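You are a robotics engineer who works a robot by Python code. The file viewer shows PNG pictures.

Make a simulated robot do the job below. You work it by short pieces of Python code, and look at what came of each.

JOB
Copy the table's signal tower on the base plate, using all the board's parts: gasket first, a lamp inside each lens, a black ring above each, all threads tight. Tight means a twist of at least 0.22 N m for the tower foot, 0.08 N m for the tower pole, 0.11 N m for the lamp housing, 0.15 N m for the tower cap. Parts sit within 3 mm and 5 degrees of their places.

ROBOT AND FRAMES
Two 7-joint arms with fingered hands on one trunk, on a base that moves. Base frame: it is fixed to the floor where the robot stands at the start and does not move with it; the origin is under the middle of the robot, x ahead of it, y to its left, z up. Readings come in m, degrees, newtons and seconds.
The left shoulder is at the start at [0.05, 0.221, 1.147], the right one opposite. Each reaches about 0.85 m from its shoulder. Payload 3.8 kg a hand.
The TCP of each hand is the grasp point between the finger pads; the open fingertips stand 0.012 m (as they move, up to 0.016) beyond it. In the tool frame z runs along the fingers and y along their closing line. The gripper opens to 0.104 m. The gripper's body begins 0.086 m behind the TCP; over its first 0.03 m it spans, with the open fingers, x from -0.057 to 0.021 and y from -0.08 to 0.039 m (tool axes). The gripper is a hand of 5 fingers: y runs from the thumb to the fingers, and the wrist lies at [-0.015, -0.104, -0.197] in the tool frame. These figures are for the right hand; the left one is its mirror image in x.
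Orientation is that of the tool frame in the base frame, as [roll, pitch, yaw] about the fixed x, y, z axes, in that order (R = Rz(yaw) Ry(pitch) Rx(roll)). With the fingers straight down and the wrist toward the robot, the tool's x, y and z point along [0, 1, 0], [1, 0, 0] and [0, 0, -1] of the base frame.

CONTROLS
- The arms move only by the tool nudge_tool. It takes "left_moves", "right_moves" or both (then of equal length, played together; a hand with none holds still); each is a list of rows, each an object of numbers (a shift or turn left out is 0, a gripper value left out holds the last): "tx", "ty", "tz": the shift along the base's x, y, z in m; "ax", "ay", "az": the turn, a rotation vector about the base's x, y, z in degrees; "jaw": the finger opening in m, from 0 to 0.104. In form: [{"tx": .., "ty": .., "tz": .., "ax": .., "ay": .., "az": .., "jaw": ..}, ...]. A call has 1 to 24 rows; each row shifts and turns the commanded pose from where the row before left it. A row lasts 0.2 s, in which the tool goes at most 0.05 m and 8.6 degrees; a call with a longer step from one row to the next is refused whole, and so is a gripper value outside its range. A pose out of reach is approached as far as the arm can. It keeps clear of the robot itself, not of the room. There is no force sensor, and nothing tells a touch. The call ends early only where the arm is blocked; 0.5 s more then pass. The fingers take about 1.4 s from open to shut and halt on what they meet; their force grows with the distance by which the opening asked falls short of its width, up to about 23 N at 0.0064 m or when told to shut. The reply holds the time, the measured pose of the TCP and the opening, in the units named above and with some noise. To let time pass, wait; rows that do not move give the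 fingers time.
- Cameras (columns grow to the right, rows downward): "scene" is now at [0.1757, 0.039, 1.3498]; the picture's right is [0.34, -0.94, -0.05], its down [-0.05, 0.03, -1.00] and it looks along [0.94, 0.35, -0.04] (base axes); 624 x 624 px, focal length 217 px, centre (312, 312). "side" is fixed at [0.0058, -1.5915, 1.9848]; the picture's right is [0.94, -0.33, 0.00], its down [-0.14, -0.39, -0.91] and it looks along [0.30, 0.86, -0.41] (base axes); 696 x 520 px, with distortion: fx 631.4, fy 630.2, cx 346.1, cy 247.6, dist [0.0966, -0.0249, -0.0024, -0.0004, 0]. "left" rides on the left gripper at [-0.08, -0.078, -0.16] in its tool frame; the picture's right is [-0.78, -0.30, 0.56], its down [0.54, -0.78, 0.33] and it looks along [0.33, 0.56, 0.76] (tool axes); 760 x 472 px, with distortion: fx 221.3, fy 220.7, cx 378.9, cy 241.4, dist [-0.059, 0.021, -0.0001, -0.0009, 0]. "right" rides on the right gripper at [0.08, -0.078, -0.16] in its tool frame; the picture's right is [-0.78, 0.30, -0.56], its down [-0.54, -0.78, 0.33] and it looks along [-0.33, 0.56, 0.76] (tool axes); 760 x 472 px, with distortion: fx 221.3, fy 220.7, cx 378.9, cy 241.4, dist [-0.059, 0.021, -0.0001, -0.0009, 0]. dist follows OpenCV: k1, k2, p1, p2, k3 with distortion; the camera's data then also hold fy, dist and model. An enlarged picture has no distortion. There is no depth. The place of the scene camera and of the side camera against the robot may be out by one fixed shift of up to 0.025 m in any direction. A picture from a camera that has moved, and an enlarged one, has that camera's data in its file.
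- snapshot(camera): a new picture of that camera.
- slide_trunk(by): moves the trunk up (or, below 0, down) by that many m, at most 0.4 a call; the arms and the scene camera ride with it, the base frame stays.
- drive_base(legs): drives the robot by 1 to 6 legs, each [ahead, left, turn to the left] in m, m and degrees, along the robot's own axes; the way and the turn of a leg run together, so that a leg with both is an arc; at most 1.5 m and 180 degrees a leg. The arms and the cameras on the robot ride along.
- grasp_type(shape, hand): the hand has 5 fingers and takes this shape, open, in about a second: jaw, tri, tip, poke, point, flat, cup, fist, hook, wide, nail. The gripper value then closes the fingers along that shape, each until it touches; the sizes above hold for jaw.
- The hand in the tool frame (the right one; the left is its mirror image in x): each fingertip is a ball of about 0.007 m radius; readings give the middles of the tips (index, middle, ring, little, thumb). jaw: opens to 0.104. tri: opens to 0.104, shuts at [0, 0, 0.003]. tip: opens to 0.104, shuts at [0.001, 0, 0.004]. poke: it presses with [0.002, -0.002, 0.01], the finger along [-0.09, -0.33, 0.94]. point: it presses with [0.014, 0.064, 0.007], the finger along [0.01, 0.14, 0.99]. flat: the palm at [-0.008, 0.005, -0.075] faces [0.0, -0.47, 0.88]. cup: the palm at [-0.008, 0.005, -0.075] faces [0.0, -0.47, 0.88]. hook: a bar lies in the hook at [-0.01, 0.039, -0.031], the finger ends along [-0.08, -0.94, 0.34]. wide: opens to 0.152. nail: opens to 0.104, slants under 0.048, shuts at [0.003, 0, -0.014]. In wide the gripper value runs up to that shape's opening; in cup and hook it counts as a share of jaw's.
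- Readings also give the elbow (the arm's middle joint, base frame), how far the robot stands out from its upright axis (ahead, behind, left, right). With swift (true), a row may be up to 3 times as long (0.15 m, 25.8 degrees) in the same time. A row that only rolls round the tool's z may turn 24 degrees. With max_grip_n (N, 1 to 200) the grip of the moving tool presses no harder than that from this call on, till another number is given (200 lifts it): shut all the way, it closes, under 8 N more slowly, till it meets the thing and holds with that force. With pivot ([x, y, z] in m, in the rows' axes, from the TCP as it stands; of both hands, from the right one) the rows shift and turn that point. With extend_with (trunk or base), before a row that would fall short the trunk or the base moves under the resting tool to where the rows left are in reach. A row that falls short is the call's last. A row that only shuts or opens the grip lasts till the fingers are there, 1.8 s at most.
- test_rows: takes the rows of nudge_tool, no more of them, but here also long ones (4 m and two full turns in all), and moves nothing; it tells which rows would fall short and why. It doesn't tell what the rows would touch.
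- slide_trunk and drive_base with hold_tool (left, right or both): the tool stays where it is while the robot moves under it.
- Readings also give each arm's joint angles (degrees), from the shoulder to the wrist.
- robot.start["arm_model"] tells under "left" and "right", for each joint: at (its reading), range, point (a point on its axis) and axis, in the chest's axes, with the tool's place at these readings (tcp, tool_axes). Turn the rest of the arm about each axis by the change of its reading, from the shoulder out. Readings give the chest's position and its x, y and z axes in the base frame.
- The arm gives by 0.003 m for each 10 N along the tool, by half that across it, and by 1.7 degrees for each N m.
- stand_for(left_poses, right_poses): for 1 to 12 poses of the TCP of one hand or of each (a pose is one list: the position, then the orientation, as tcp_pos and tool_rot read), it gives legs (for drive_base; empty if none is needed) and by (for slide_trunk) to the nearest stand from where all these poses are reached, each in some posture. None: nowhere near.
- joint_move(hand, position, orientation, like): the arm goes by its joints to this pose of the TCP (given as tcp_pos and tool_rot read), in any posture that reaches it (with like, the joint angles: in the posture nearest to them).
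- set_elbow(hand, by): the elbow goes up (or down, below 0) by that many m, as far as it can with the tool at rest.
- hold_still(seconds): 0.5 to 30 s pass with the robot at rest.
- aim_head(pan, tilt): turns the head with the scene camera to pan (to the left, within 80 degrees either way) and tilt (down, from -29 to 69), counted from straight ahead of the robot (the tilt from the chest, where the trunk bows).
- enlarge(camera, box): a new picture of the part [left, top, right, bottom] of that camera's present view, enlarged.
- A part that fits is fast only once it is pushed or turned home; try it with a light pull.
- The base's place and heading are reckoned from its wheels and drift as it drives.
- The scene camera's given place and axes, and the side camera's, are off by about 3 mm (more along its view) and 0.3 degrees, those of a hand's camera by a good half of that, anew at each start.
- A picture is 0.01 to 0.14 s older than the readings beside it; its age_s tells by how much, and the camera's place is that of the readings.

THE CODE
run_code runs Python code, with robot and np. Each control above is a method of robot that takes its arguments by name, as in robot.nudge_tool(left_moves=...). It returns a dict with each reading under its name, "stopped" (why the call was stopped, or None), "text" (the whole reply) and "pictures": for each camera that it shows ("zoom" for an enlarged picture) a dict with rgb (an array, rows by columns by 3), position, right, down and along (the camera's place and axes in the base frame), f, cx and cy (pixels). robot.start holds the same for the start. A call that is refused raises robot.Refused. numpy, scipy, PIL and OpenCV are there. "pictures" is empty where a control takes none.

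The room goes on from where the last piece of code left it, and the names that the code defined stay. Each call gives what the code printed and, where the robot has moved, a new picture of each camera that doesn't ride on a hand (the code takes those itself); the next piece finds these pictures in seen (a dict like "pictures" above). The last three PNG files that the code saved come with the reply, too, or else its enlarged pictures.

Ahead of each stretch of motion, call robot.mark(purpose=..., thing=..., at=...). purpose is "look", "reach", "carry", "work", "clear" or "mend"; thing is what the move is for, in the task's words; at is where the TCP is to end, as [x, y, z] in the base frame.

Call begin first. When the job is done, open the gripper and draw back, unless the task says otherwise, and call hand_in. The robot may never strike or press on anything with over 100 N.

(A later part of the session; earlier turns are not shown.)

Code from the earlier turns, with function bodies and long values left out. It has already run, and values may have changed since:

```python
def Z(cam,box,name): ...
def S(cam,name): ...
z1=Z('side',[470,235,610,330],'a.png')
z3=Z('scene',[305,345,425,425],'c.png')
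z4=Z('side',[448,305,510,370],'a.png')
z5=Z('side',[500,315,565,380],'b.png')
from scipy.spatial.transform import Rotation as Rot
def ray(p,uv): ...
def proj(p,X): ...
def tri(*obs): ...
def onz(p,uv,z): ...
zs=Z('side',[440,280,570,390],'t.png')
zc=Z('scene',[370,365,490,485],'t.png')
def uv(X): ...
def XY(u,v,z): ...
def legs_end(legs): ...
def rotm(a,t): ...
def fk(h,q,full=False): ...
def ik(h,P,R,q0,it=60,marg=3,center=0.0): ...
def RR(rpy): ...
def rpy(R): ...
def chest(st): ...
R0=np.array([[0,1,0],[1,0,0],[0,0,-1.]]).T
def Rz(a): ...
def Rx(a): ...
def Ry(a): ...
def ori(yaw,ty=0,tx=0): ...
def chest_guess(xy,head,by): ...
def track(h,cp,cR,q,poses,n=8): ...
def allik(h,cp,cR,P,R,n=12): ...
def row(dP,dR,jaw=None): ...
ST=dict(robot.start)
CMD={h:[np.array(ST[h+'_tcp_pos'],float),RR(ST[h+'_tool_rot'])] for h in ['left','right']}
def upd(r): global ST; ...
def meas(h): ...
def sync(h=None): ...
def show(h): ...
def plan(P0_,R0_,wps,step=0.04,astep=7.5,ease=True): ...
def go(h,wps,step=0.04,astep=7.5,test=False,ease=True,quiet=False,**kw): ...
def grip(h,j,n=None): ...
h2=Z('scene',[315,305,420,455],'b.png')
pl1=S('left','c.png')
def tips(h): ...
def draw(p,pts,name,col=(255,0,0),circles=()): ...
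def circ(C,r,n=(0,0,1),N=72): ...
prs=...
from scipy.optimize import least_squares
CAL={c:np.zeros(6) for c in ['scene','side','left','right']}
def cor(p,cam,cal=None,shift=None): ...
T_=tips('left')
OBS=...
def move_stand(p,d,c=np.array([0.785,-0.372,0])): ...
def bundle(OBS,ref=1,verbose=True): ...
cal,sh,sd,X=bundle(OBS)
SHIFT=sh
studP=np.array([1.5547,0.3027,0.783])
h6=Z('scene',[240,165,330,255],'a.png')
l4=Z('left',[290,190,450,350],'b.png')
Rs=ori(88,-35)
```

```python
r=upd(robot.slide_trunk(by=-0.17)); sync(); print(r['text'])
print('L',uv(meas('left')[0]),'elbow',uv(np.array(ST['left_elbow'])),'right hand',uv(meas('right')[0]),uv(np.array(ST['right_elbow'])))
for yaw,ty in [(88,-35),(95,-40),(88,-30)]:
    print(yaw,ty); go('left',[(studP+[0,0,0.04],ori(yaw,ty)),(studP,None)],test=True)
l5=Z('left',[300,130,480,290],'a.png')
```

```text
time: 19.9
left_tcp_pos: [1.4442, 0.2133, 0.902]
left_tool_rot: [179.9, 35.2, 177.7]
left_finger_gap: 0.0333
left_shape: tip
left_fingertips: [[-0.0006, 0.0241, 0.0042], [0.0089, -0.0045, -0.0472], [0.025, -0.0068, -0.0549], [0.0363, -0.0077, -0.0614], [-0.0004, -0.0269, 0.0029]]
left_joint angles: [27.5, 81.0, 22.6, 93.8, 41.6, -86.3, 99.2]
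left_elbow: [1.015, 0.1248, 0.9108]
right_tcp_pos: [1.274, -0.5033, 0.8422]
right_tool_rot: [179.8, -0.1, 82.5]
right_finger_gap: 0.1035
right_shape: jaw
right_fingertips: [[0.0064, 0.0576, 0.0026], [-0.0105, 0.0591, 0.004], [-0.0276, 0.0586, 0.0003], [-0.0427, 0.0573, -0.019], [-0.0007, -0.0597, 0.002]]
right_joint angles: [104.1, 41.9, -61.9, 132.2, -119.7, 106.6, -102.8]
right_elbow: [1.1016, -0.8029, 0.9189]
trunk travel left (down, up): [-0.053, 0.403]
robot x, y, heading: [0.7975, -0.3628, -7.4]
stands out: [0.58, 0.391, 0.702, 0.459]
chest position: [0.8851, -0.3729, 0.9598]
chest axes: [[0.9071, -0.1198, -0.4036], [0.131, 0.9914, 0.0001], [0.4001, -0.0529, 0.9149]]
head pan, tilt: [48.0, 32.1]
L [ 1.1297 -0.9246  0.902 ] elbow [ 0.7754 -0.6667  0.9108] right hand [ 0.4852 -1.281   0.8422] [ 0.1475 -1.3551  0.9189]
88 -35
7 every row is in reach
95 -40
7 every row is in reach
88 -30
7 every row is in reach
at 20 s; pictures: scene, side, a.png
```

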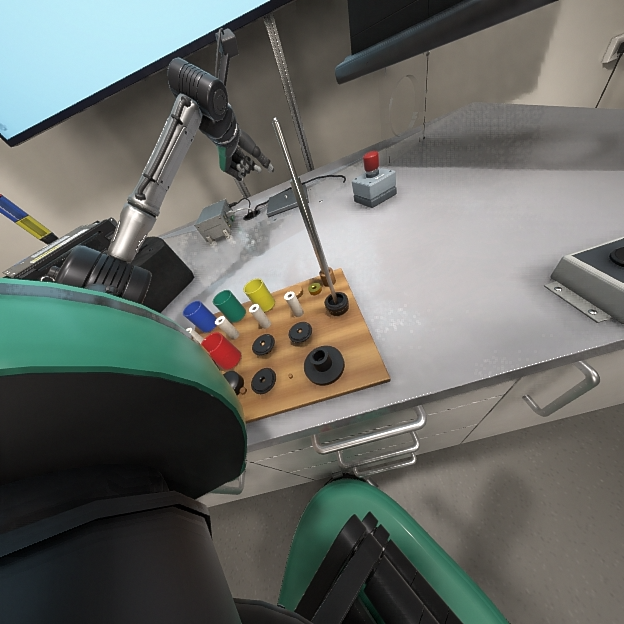

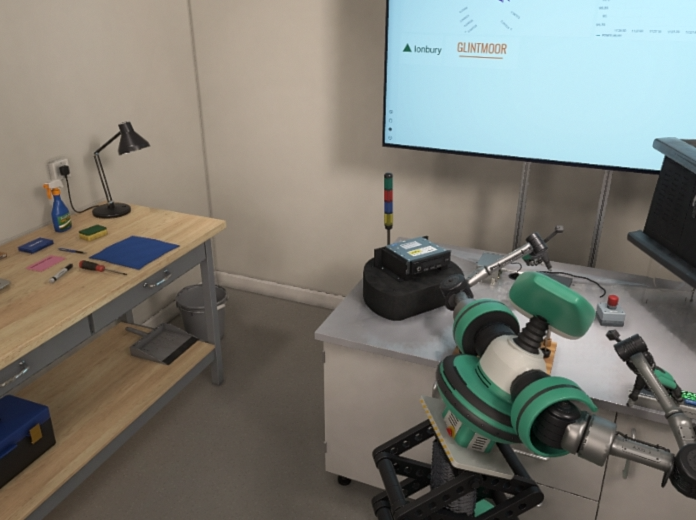

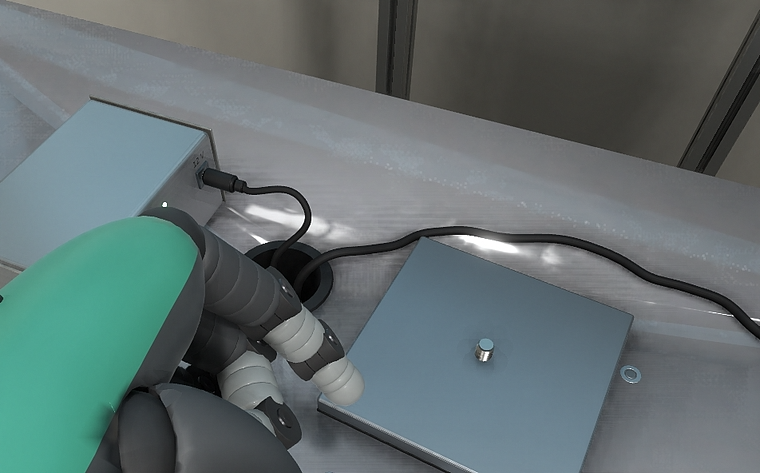

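```python
r=upd(robot.set_elbow(hand='left',by=0.07)); print('elbow',uv(np.array(ST['left_elbow'])))
Rs=ori(88,-32)
go('left',[(studP+[-0.004,-0.004,0.035],Rs)]); print('elbow',uv(np.array(ST['left_elbow'])))
c=proj(cor(S('left','t.png'),'left'),studP); print(c)
l6=Z('left',[int(c[0])-60,int(c[1])-45,int(c[0])+60,int(c[1])+45],'a.png'); draw(cor(l6,'left'),list(tips('left'))+[studP],'a.png')
sc=S('scene','t.png'); c=proj(cor(sc,'scene'),studP); print(c)
h7=Z('scene',[int(c[0])-30,int(c[1])-35,int(c[0])+30,int(c[1])+25],'b.png'); draw(cor(h7,'scene'),list(tips('left'))+[studP],'b.png')
```

```text
elbow [ 0.7726 -0.6608  0.9377]
left t 24.1 P [1.5512 0.298  0.816 ] dP(mm) [ 0.5 -0.7 -2. ] dR [-0.34  0.11  0.29] gap 0.0333 q [-40.8, 118.8, 41.7, 41.4, 83.0, -47.0, 95.5] el [1.1284, 0.0657, 0.9982]
elbow [ 0.808  -0.7904  0.9982]
[386.9506 292.393 ]
[287.0013 198.6302]
at 24 s; pictures: scene, side, a.png, t.png, b.png
```

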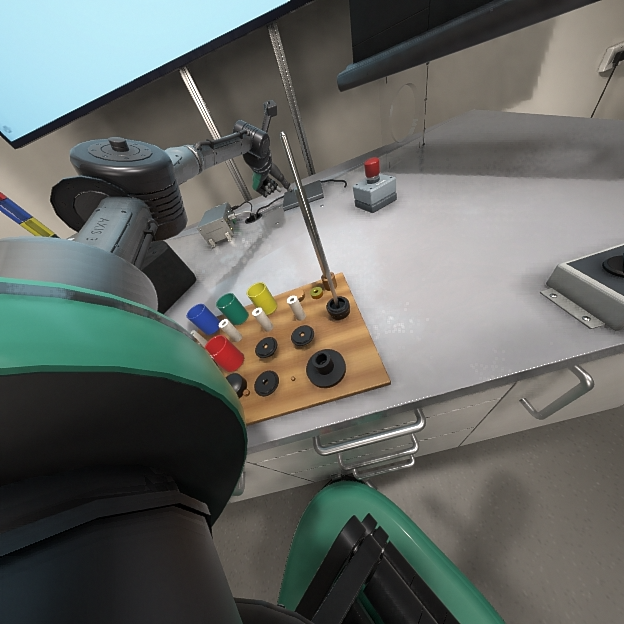

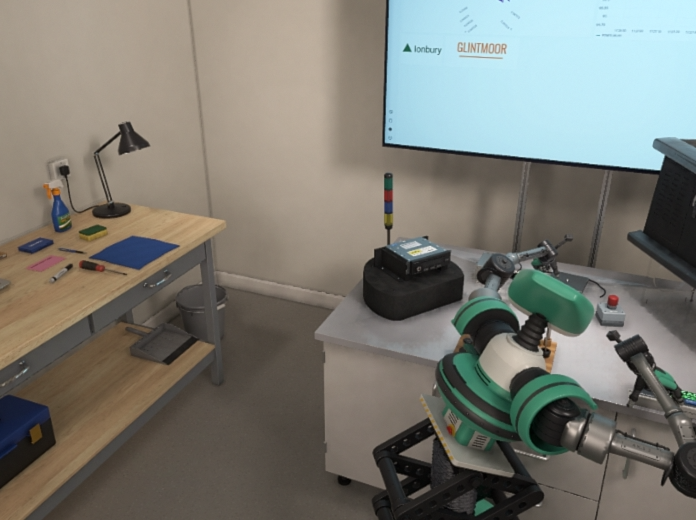

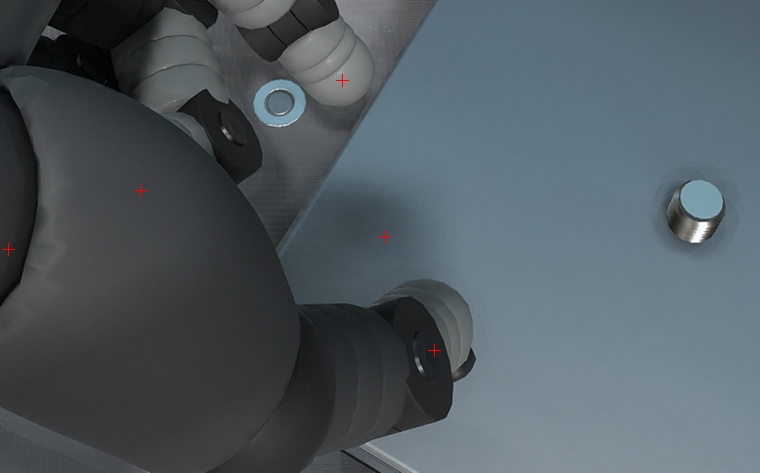

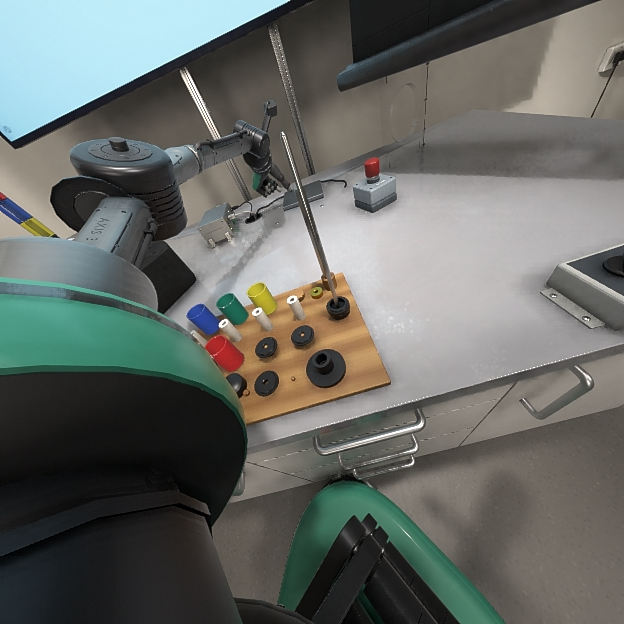

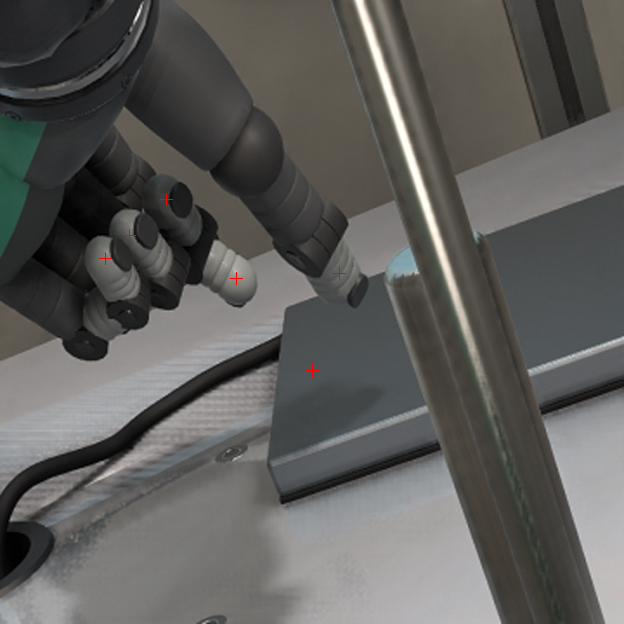

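```python
l7=Z('left',[350,200,530,380],'a.png'); sd=Z('side',[520,240,620,320],'b.png'); h8=Z('scene',[265,160,345,240],'c.png')
p=cor(l6,'left'); S1=onz(p,(701,199),0.782); print(S1,uv(S1)); print('insert',uv(onz(p,(279,102),0.759)))
print('old',uv(onz(cor(l5,'left'),(485,344),0.782)), uv(onz(cor(l5,'left'),(630,374),0.759)))
```

```text
[1.6152 0.2887 0.782 ] [ 1.3006 -1.0004  0.782 ]
insert [ 1.2996 -0.9071  0.759 ]
old [ 1.2698 -0.9453  0.782 ] [ 1.2986 -1.0287  0.759 ]
at 24 s; pictures: a.png, b.png, c.png
```

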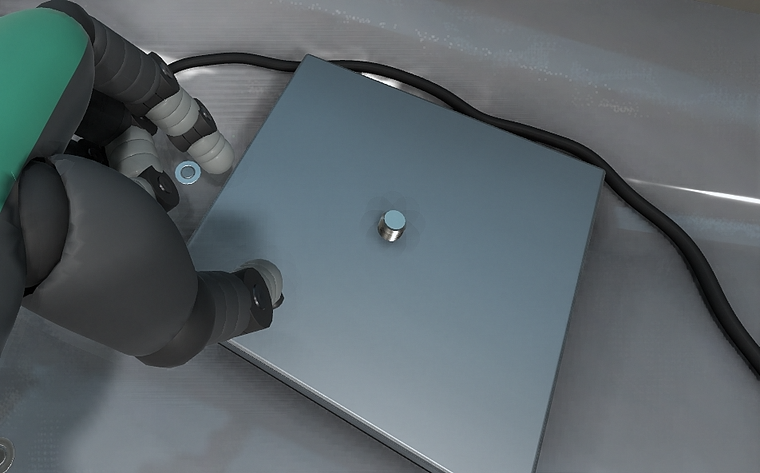

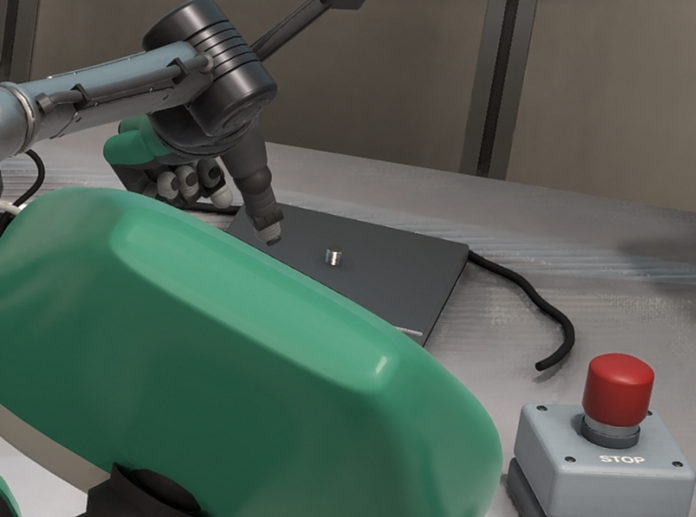

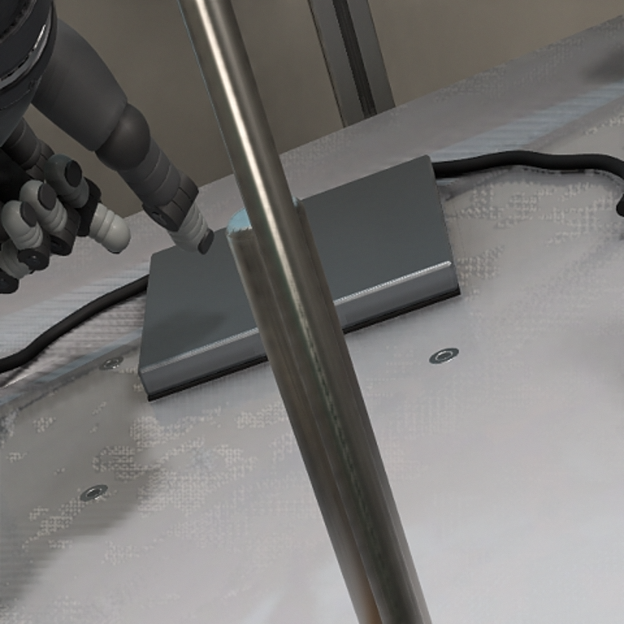

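```python
studP=np.array([1.6152,0.2887,0.782])
def legs_end(legs):
    x,y,h=ST['robot x, y, heading']; h=np.radians(h)
    for a,l,t in legs:
        x+=a*np.cos(h)-l*np.sin(h); y+=a*np.sin(h)+l*np.cos(h); h+=np.radians(t)
    return uv(np.array([x,y,0]))[:2],round(np.degrees(h)-47.7,1)
for yaw,ty,tx in [(80,-30,0),(90,-30,0),(100,-30,0),(85,-35,0),(95,-35,0),(90,-40,0),(90,-45,0),(80,-32,-8),(75,-32,-12),(-20,50,0),(-25,55,0)]:
    R=ori(yaw,ty,tx); r=robot.stand_for(left_poses=[[*studP,*rpy(R)]]); print(yaw,ty,tx,r['legs'],r['by'],legs_end(r['legs']) if r['legs'] is not None else None)
    rows,_=plan(*CMD['left'],[(studP,R)]); print('    ',robot.test_rows(left_moves=rows)['text'].split('\n')[0][:260])
```

```text
80 -30 0 None None None
     left hand would fall short: row 2, 3 (row 2: the arm is stretched; short by 0.022 m and 2.0 degrees; no clear posture reaches the last pose from here; it does with the base 0.071 m ahead and 0.071 to the left; with extend_with the robot looks for a place from 
90 -30 0 None None None
     left hand would fall short: row 2, 3 (row 2: the arm is stretched; short by 0.023 m and 1.0 degrees; no clear posture reaches the last pose from here; it does with the base 0.071 m ahead and 0.071 to the left; with extend_with the robot looks for a place from 
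100 -30 0 None None None
     left hand would fall short: row 2, 3 (row 2: the arm is stretched; short by 0.025 m and 4.0 degrees; no clear posture reaches the last pose from here; it does with the base 0.071 m ahead and 0.071 to the left; with extend_with the robot looks for a place from 
85 -35 0 None None None
     left hand would fall short: row 2, 3 (row 2: the arm is stretched; short by 0.013 m and 1.0 degrees; the last pose is in reach with the trunk moved by -0.05 m; with extend_with the robot looks for a place from which the rows are in reach)
95 -35 0 None None None
     left hand would fall short: row 2, 3 (row 2: the arm is stretched; short by 0.016 m and 2.0 degrees; no clear posture reaches the last pose from here; it does with the base 0.1 m ahead and 0.0 to the left; with extend_with the robot looks for a place from whic
90 -40 0 None None None
     left hand would fall short: row 3 (row 3: the arm is stretched; short by 0.019 m and 2.0 degrees; the last pose is in reach with the trunk moved by -0.05 m; with extend_with the robot looks for a place from which the rows are in reach)
90 -45 0 None None None
     every row is in reach
80 -32 -8 None None None
     left hand would fall short: row 2, 3 (row 2: the arm is stretched; short by 0.006 m and 1.0 degrees; the last pose is in reach with the trunk moved by -0.05 m; with extend_with the robot looks for a place from which the rows are in reach)
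75 -32 -12 None None None
     left hand would fall short: row 3 (row 3: joint 1 at its end (1 is at the shoulder); short by 0.014 m and 2.0 degrees; the last pose is in reach with the trunk moved by -0.05 m; with extend_with the robot looks for a place from which the rows are in reach)
-20 50 0 None None None
     left hand would fall short: row 17 (row 17: joint 1 at its end (1 is at the shoulder); short by 0.006 m and 7.0 degrees; the last pose is in reach with the trunk moved by -0.05 m; with extend_with the robot looks for a place from which the rows are in reach)
-25 55 0 None None None
     every row is in reach
at 24 s; pictures: scene, side
```

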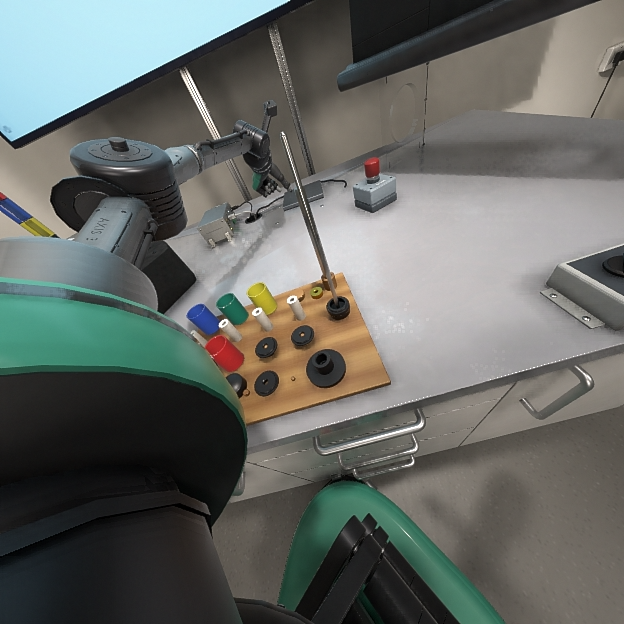

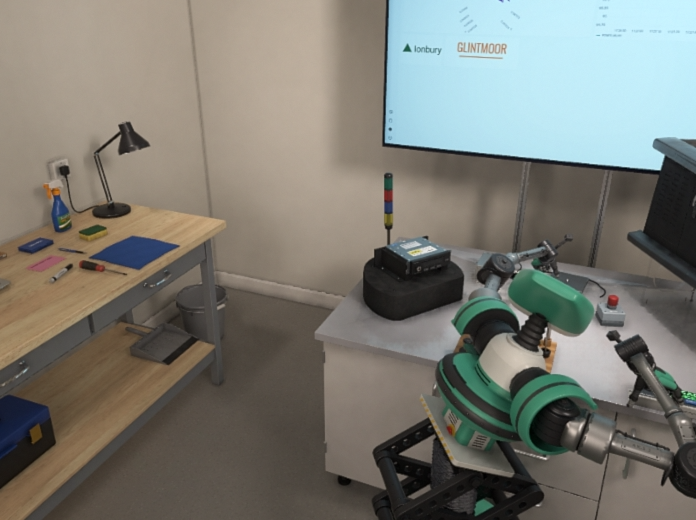

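```python
sd=Z('side',[528,252,568,284],'a.png'); draw(cor(sd,'side'),tips('left'),'a.png')
h7b=Z('scene',[255,170,297,212],'b.png'); draw(cor(h7b,'scene'),tips('left'),'b.png')
P,R=meas('left'); p=cor(h7,'scene')
for name,px,x in [('little PIP',(87,343),0.042),('little DIP',(127,312),0.039),('ring DIP',(165,291),0.026),('mid DIP',(197,258),0.0095)]:
    o,d=ray(p,px); o=R.T@(o-P); d=R.T@d; print(name,o+d*(x-o[0])/d[0], d)
```

```text
little PIP [ 0.042   0.0374 -0.0294] [-0.3153  0.8056  0.5016]
little DIP [ 0.039   0.0058 -0.04  ] [-0.3309  0.7959  0.507 ]
ring DIP [ 0.026   0.0062 -0.0301] [-0.3431  0.7867  0.5132]
mid DIP [ 0.0095  0.0101 -0.021 ] [-0.3577  0.7784  0.5159]
at 24 s; pictures: a.png, b.png
```

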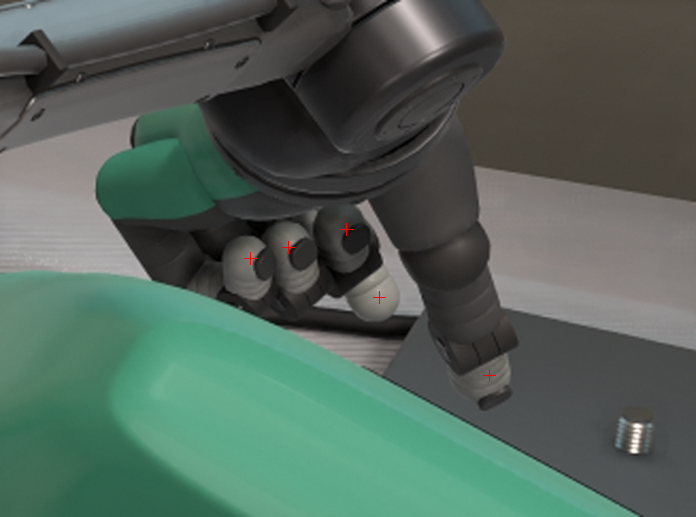

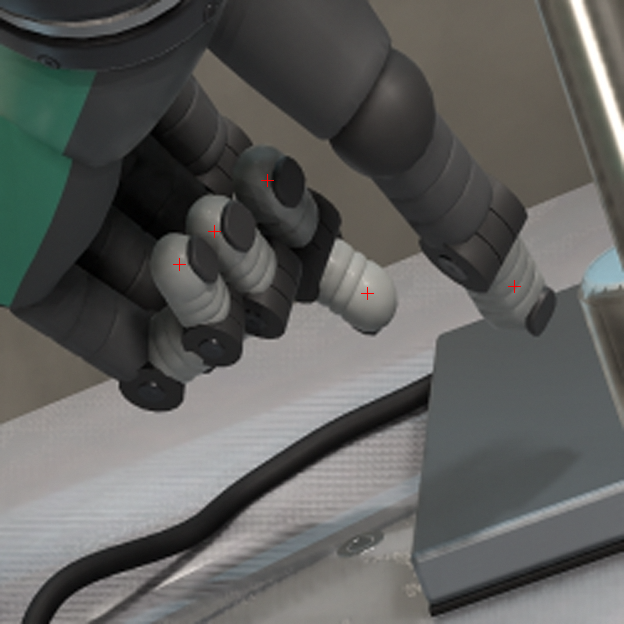

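```python
def ori2(yaw,ty=0,pitch=0): return Rz(yaw)@R0@Rx(pitch)@Ry(ty)
robot.mark(purpose='reach',thing='base plate',at=[1.614,0.288,0.783])
r=upd(robot.slide_trunk(by=-0.03,hold_tool='left')); sync('right'); show('left'); print(ST['chest position'],uv(np.array(ST['left_elbow'])))
for ty in [-34,-36,-38,-40,-42]:
    for yaw in [80,85,90]:
        R=ori2(yaw,ty,-2.5); rows,_=plan(*CMD['left'],[(studP+[0,0,0.022],R),(studP,R)]); t=robot.test_rows(left_moves=rows)['text'].split('\n')[0]
        print(ty,yaw,t[:120])
```

```text
left t 25.5 P [1.5507 0.2982 0.8156] dP(mm) [ 0.  -0.5 -2.4] dR [-0.25  0.11  0.44] gap 0.0333 q [-29.6, 115.2, 42.4, 46.5, 77.8, -52.1, 94.6] el [1.1249, 0.0753, 0.9772]
[0.8971, -0.3751, 0.9336] [ 0.8128 -0.7813  0.9772]
-34 80 left hand would fall short: row 3 (row 3: the arm is stretched; short by 0.01 m and 1.0 degrees; no clear posture reache
-34 85 left hand would fall short: row 3 (row 3: the arm is stretched; short by 0.01 m and 1.0 degrees; no clear posture reache
-34 90 left hand would fall short: row 3 (row 3: the arm is stretched; short by 0.013 m and 1.0 degrees; no clear posture reach
-36 80 every row is in reach
-36 85 every row is in reach
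-36 90 left hand would fall short: row 3 (row 3: the arm is stretched; short by 0.005 m and 0.0 degrees; another posture of the
-38 80 every row is in reach
-38 85 every row is in reach
-38 90 every row is in reach
-40 80 every row is in reach
-40 85 every row is in reach
-40 90 every row is in reach
-42 80 every row is in reach
-42 85 every row is in reach
-42 90 every row is in reach
at 26 s; pictures: scene, side
```

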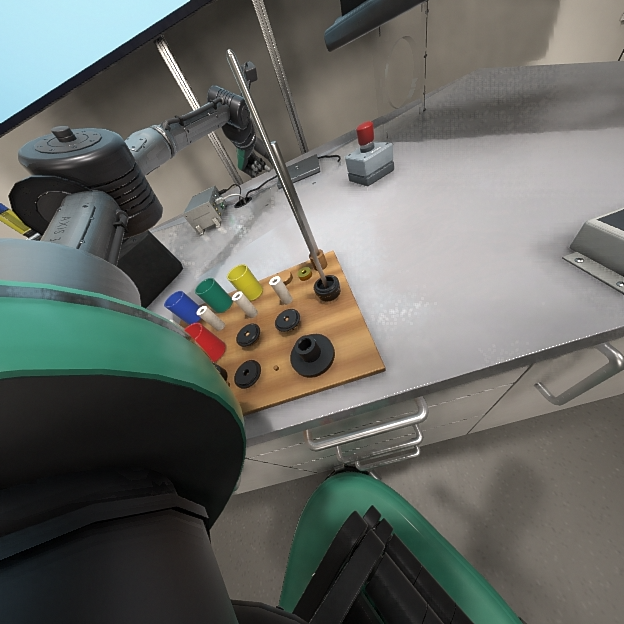

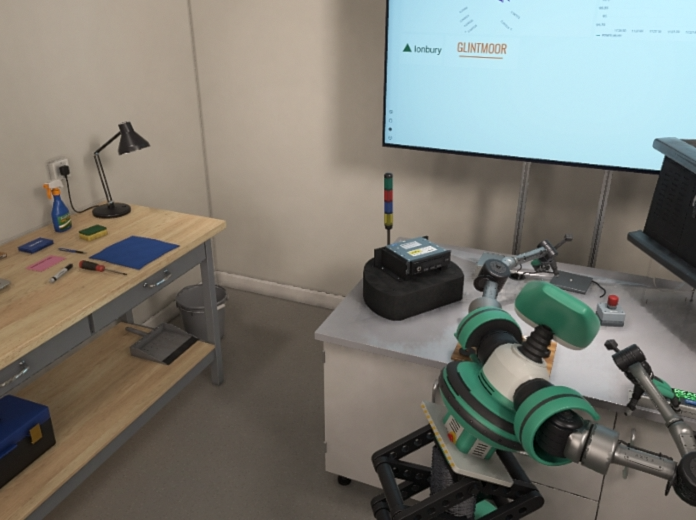

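```python
PP=np.array([-0.0007,-0.001,0.004])
Rs=ori2(83,-39,-2.5)
go('left',[(studP+[0,0,0.02]-Rs@PP,Rs)],step=0.025); print('elbow',uv(np.array(ST['left_elbow'])))
def look(cam,X,half,name,pts=(),circles=(),asp=None):
    p=cor(robot.snapshot(camera=cam)['pictures'][cam],cam); c=proj(p,X); H,W=p['rgb'].shape[:2]
    hx=half; hy=half*H/W
    cx=min(max(c[0],hx),W-hx); cy=min(max(c[1],hy),H-hy)
    z=robot.enlarge(camera=cam,box=[int(round(cx-hx)),int(round(cy-hy)),int(round(cx+hx)),int(round(cy+hy))])['pictures']['zoom']
    if name: draw(cor(z,cam),pts,name,circles=circles)
    return z
l8=look('left',studP,60,'a.png',list(tips('left'))+[studP]); sd2=look('side',studP,25,'b.png',list(tips('left'))+[studP])
```

```text
left t 26.8 P [1.6131 0.2883 0.8035] dP(mm) [ 0.8 -1.6 -1.2] dR [-0.31  0.1   0.46] gap 0.0333 q [-47.1, 125.5, 49.5, 27.2, 91.3, -38.4, 86.1] el [1.1748, 0.0371, 0.9488]
elbow [ 0.8181 -0.8439  0.9488]
at 27 s; pictures: scene, side, a.png, b.png
```

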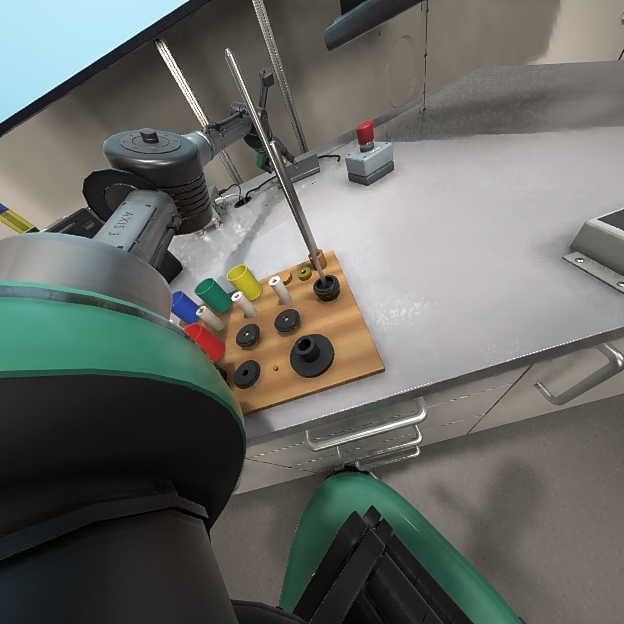

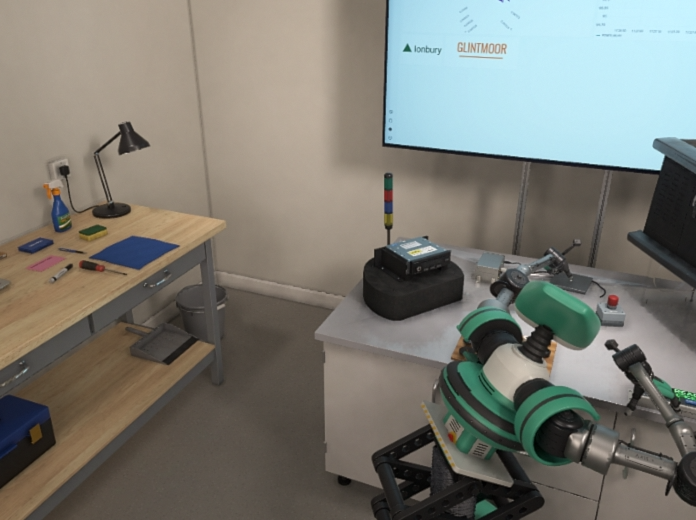

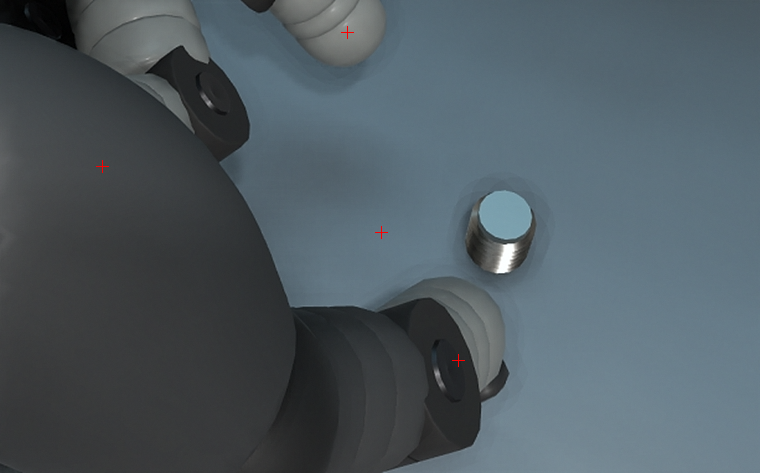

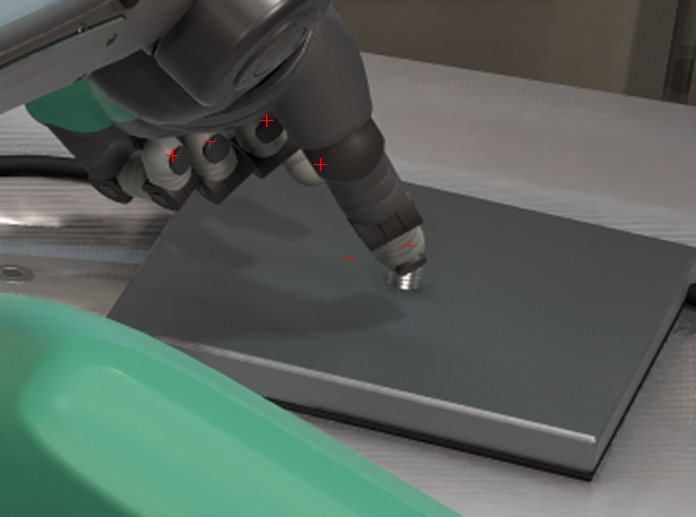

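```python
p=cor(l8,'left'); S2=onz(p,(505,215),0.782); print(S2,uv(S2),'moved',uv(S2-studP))
print('stud dia from width',69/p['f']*np.linalg.norm(S2-p['position']))
print('tri with side',tri((p,(500,240)),(cor(sd2,'side'),(405,281))))
l9=Z('left',[300,190,520,400],'a.png'); h9=look('scene',S2,30,'b.png',list(tips('left'))+[S2]); sd3=Z('side',[430,230,640,390],'c.png')
print(tips('left'))
```

```text
[1.6338 0.284  0.782 ] [ 1.3096 -1.0173  0.782 ] moved [ 0.0091 -0.0169  0.    ]
stud dia from width 0.010842143159031611
tri with side (array([1.6334, 0.284 , 0.7739]), [0.0007, 0.0007])
[[1.6189 0.312  0.8015]
 [1.5761 0.2868 0.8344]
 [1.5576 0.2872 0.8306]
 [1.5457 0.2873 0.8281]
 [1.6122 0.2614 0.8005]]
at 27 s; pictures: a.png, b.png, c.png
```

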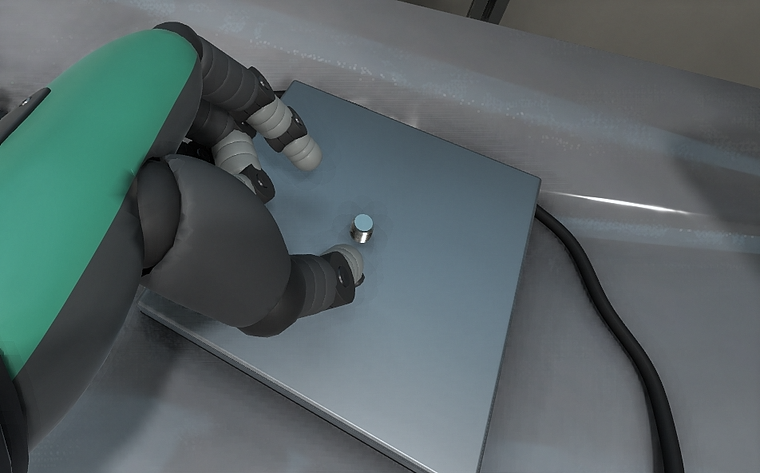

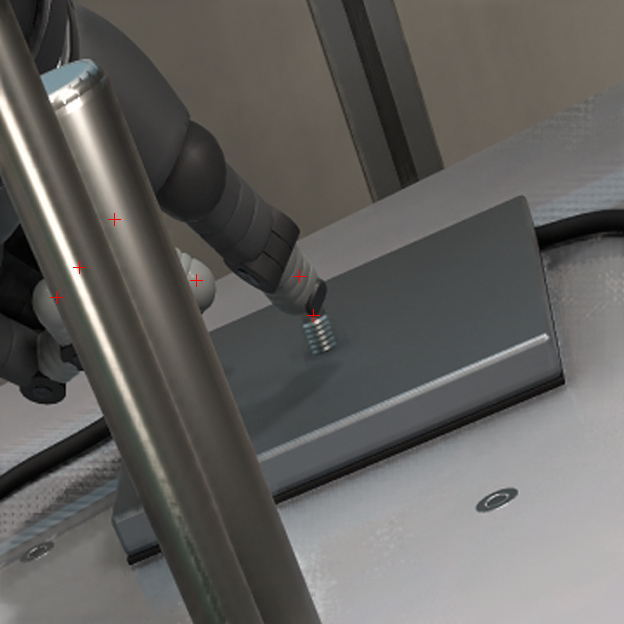

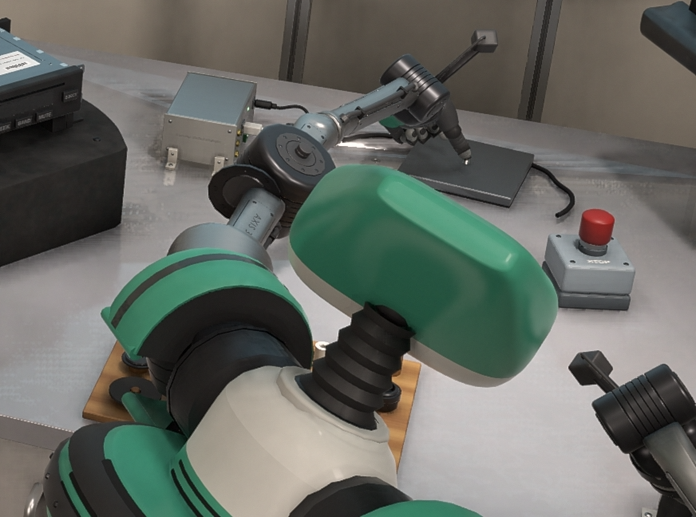

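```python
studP=np.array([1.6336,0.284,0.782])
print(ST['trunk travel left (down, up)'],ST['chest position'])
for pitch in [-2.5,-6]:
  for ty in [-38,-40,-42,-44,-46]:
    for yaw in [76,82,88]:
        R=ori2(yaw,ty,pitch); rows,_=plan(*CMD['left'],[(studP+[0,0,0.018]-R@PP,R),(studP+[0,0,-0.002]-R@PP,R)],step=0.02); t=robot.test_rows(left_moves=rows)['text'].split('\n')[0]
        print(pitch,ty,yaw,t[28:200] if 'every' not in t else t)
```

```text
[-0.031, 0.425] [0.8974, -0.3751, 0.9335]
-2.5 -38 76 row 2 (row 2: the arm is stretched; short by 0.014 m and 3.0 degrees; no clear posture reaches the last pose from here; it does with the base 0.1 m ahead and 0.0 to the lef
-2.5 -38 82 row 2 (row 2: the arm is stretched; short by 0.013 m and 1.0 degrees; no clear posture reaches the last pose from here; it does with the base 0.1 m ahead and 0.0 to the lef
-2.5 -38 88 row 2 (row 2: the arm is stretched; short by 0.014 m and 2.0 degrees; no clear posture reaches the last pose from here; it does with the base 0.1 m ahead and 0.0 to the lef
-2.5 -40 76 row 2 (row 2: the arm is stretched; short by 0.012 m and 3.0 degrees; no clear posture reaches the last pose from here; it does with the base 0.1 m ahead and 0.0 to the lef
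-2.5 -40 82 row 2 (row 2: the arm is stretched; short by 0.007 m and 0.0 degrees; no clear posture reaches the last pose from here; it does with the base 0.1 m ahead and 0.0 to the lef
-2.5 -40 88 row 2 (row 2: the arm is stretched; short by 0.006 m and 1.0 degrees; no clear posture reaches the last pose from here; it does with the base 0.1 m ahead and 0.0 to the lef
-2.5 -42 76 row 2 (row 2: the arm is stretched; short by 0.004 m and 2.0 degrees; no clear posture reaches the last pose from here; it does with the base 0.1 m ahead and 0.0 to the lef
-2.5 -42 82 every row is in reach
-2.5 -42 88 every row is in reach
-2.5 -44 76 every row is in reach
-2.5 -44 82 every row is in reach
-2.5 -44 88 every row is in reach
-2.5 -46 76 every row is in reach
-2.5 -46 82 every row is in reach
-2.5 -46 88 every row is in reach
-6 -38 76 row 2 (row 2: the arm is stretched; short by 0.004 m and 2.0 degrees; no clear posture reaches the last pose from here; it does with the base 0.1 m ahead and 0.0 to the lef
-6 -38 82 every row is in reach
-6 -38 88 row 2 (row 2: the arm is stretched; short by 0.005 m and 1.0 degrees; no clear posture reaches the last pose from here; it does with the base 0.1 m ahead and 0.0 to the lef
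-6 -40 76 every row is in reach
-6 -40 82 every row is in reach
-6 -40 88 every row is in reach
-6 -42 76 every row is in reach
-6 -42 82 every row is in reach
-6 -42 88 every row is in reach
-6 -44 76 every row is in reach
-6 -44 82 every row is in reach
-6 -44 88 every row is in reach
-6 -46 76 every row is in reach
-6 -46 82 every row is in reach
-6 -46 88 every row is in reach
at 27 s; pictures: scene, side
```

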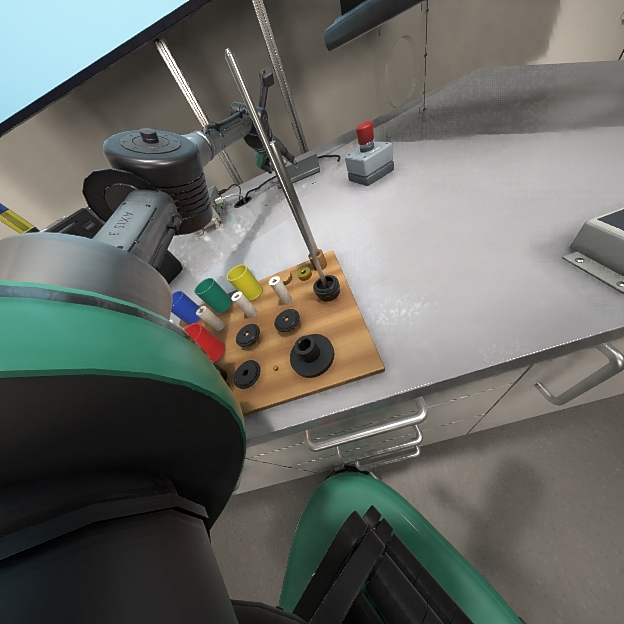

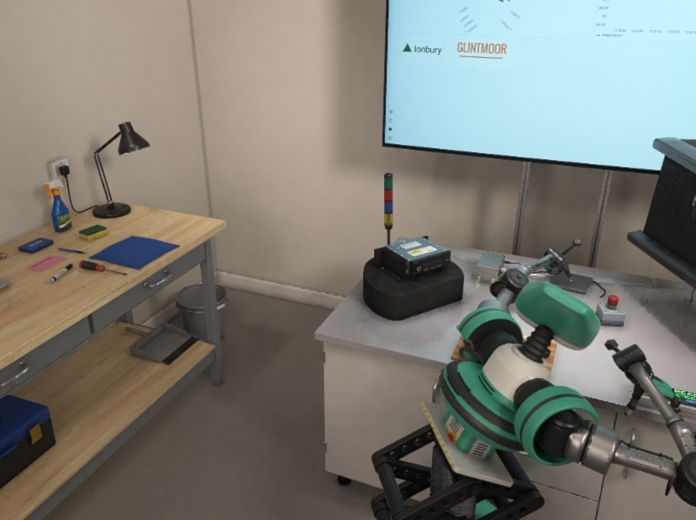

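```python
print(tri((cor(l8,'left'),(505,215)),(cor(h9,'scene'),(314,316))), tri((cor(l8,'left'),(499,240)),(cor(h9,'scene'),(322,347))))
Rs=ori2(84,-43,-4)
go('left',[(studP+[0,0,0.014]-Rs@PP,Rs)],step=0.02); print('elbow',uv(np.array(ST['left_elbow'])))
l8=look('left',studP,45,'a.png',list(tips('left'))+[studP]); h9=look('scene',studP,22,'b.png',list(tips('left'))+[studP]); sd2=look('side',studP,25,'c.png',list(tips('left'))+[studP])
print(tips('left'))
```

```text
(array([1.6341, 0.2841, 0.7816]), [0.0001, 0.0001]) (array([1.6338, 0.2843, 0.773 ]), [0.0004, 0.0004])
left t 27.5 P [1.6307 0.2853 0.797 ] dP(mm) [ 0.2  0.1 -1.5] dR [-0.09  0.19  0.31] gap 0.0334 q [-51.3, 128.2, 49.3, 23.9, 90.8, -33.3, 91.1] el [1.184, 0.0276, 0.9389]
elbow [ 0.8173 -0.8571  0.9389]
[[1.6364 0.3091 0.796 ]
 [1.5916 0.2827 0.8252]
 [1.5735 0.283  0.82  ]
 [1.5618 0.2831 0.8168]
 [1.6303 0.2585 0.7933]]
at 28 s; pictures: scene, side, a.png, b.png, c.png
```

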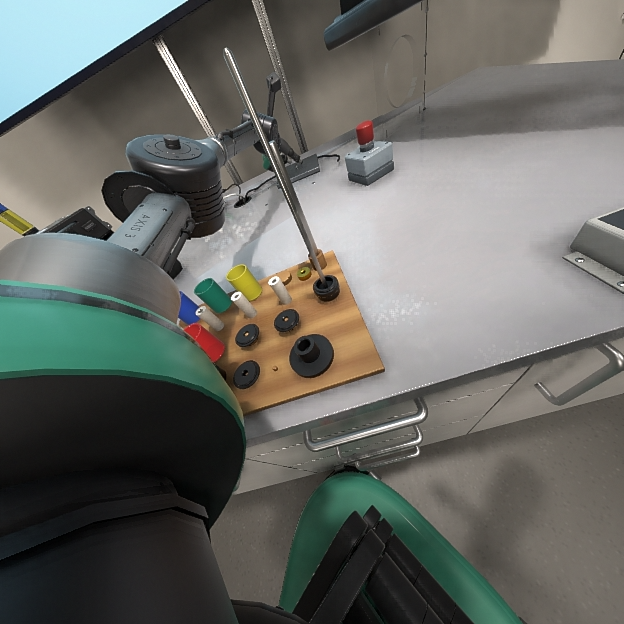

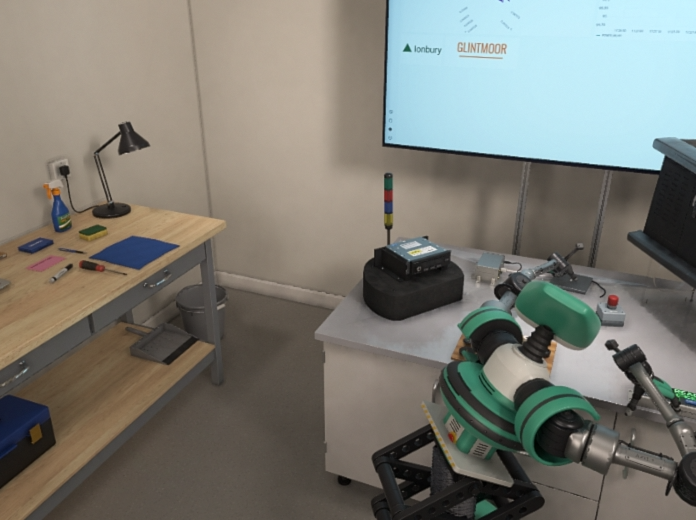

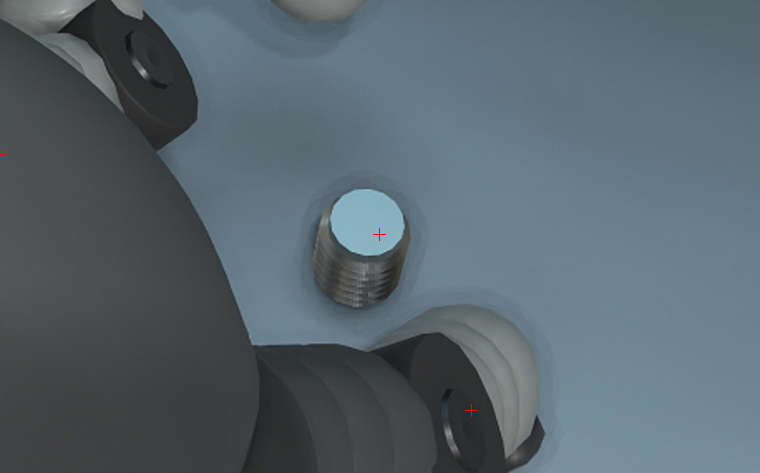

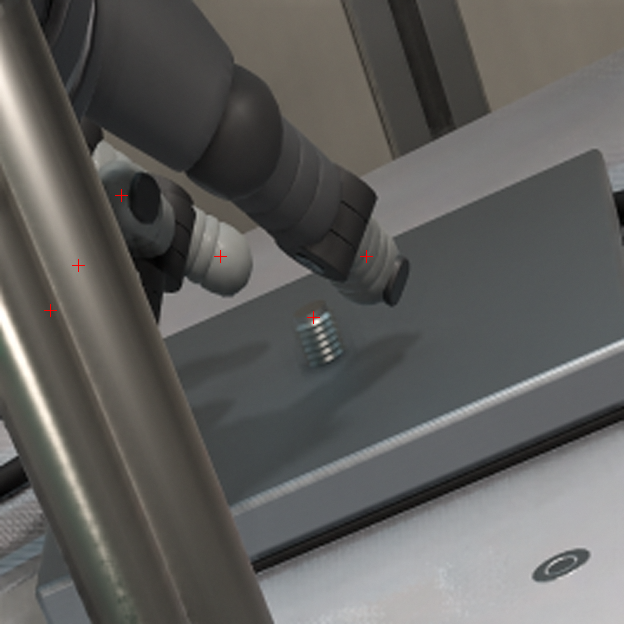

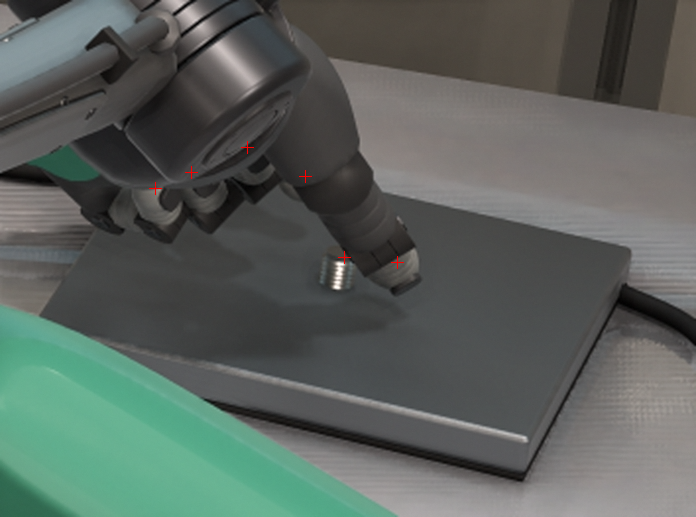

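```python
X,e=tri((cor(l8,'left'),(367,222)),(cor(h9,'scene'),(311,310))); print(X,e)
studP=np.array([X[0],X[1],0.784])
go('left',[(np.r_[studP[:2],0.7815]-Rs@PP,Rs,0.024)],step=0.01)
grip('left',0.0)
print(tips('left'))
l8=look('left',studP,45,'a.png',list(tips('left'))+[studP]); h9=look('scene',studP,22,'b.png',list(tips('left'))+[studP]); sd2=look('side',studP,25,'c.png',list(tips('left'))+[studP])
```

```text
[1.633  0.2845 0.7834] [0.0008, 0.0008]
left t 28.4 P [1.6309 0.2841 0.7835] dP(mm) [ 1.  -1.6 -0.5] dR [-0.16  0.2   0.24] gap 0.023 q [-53.3, 128.3, 49.5, 23.5, 91.3, -31.9, 91.8] el [1.1868, 0.0252, 0.9307]
left t 29.6 P [1.6315 0.2829 0.7853] dP(mm) [ 1.6 -2.8  1.3] dR [-0.05 -0.02  0.28] gap 0.0141 q [-53.2, 128.3, 49.5, 23.4, 91.2, -31.8, 91.9] el [1.189, 0.0294, 0.9328]
tips [[-0.0022, 0.0052, 0.0011], [0.0087, -0.0027, -0.056], [0.0249, -0.0071, -0.0625], [0.0364, -0.0067, -0.0681], [-0.0023, -0.0103, 0.0014]]
[[1.6344 0.2878 0.7864]
 [1.5866 0.2823 0.82  ]
 [1.5701 0.2799 0.8134]
 [1.5579 0.2818 0.8097]
 [1.6331 0.2724 0.7851]]
at 30 s; pictures: scene, side, a.png, b.png, c.png
```

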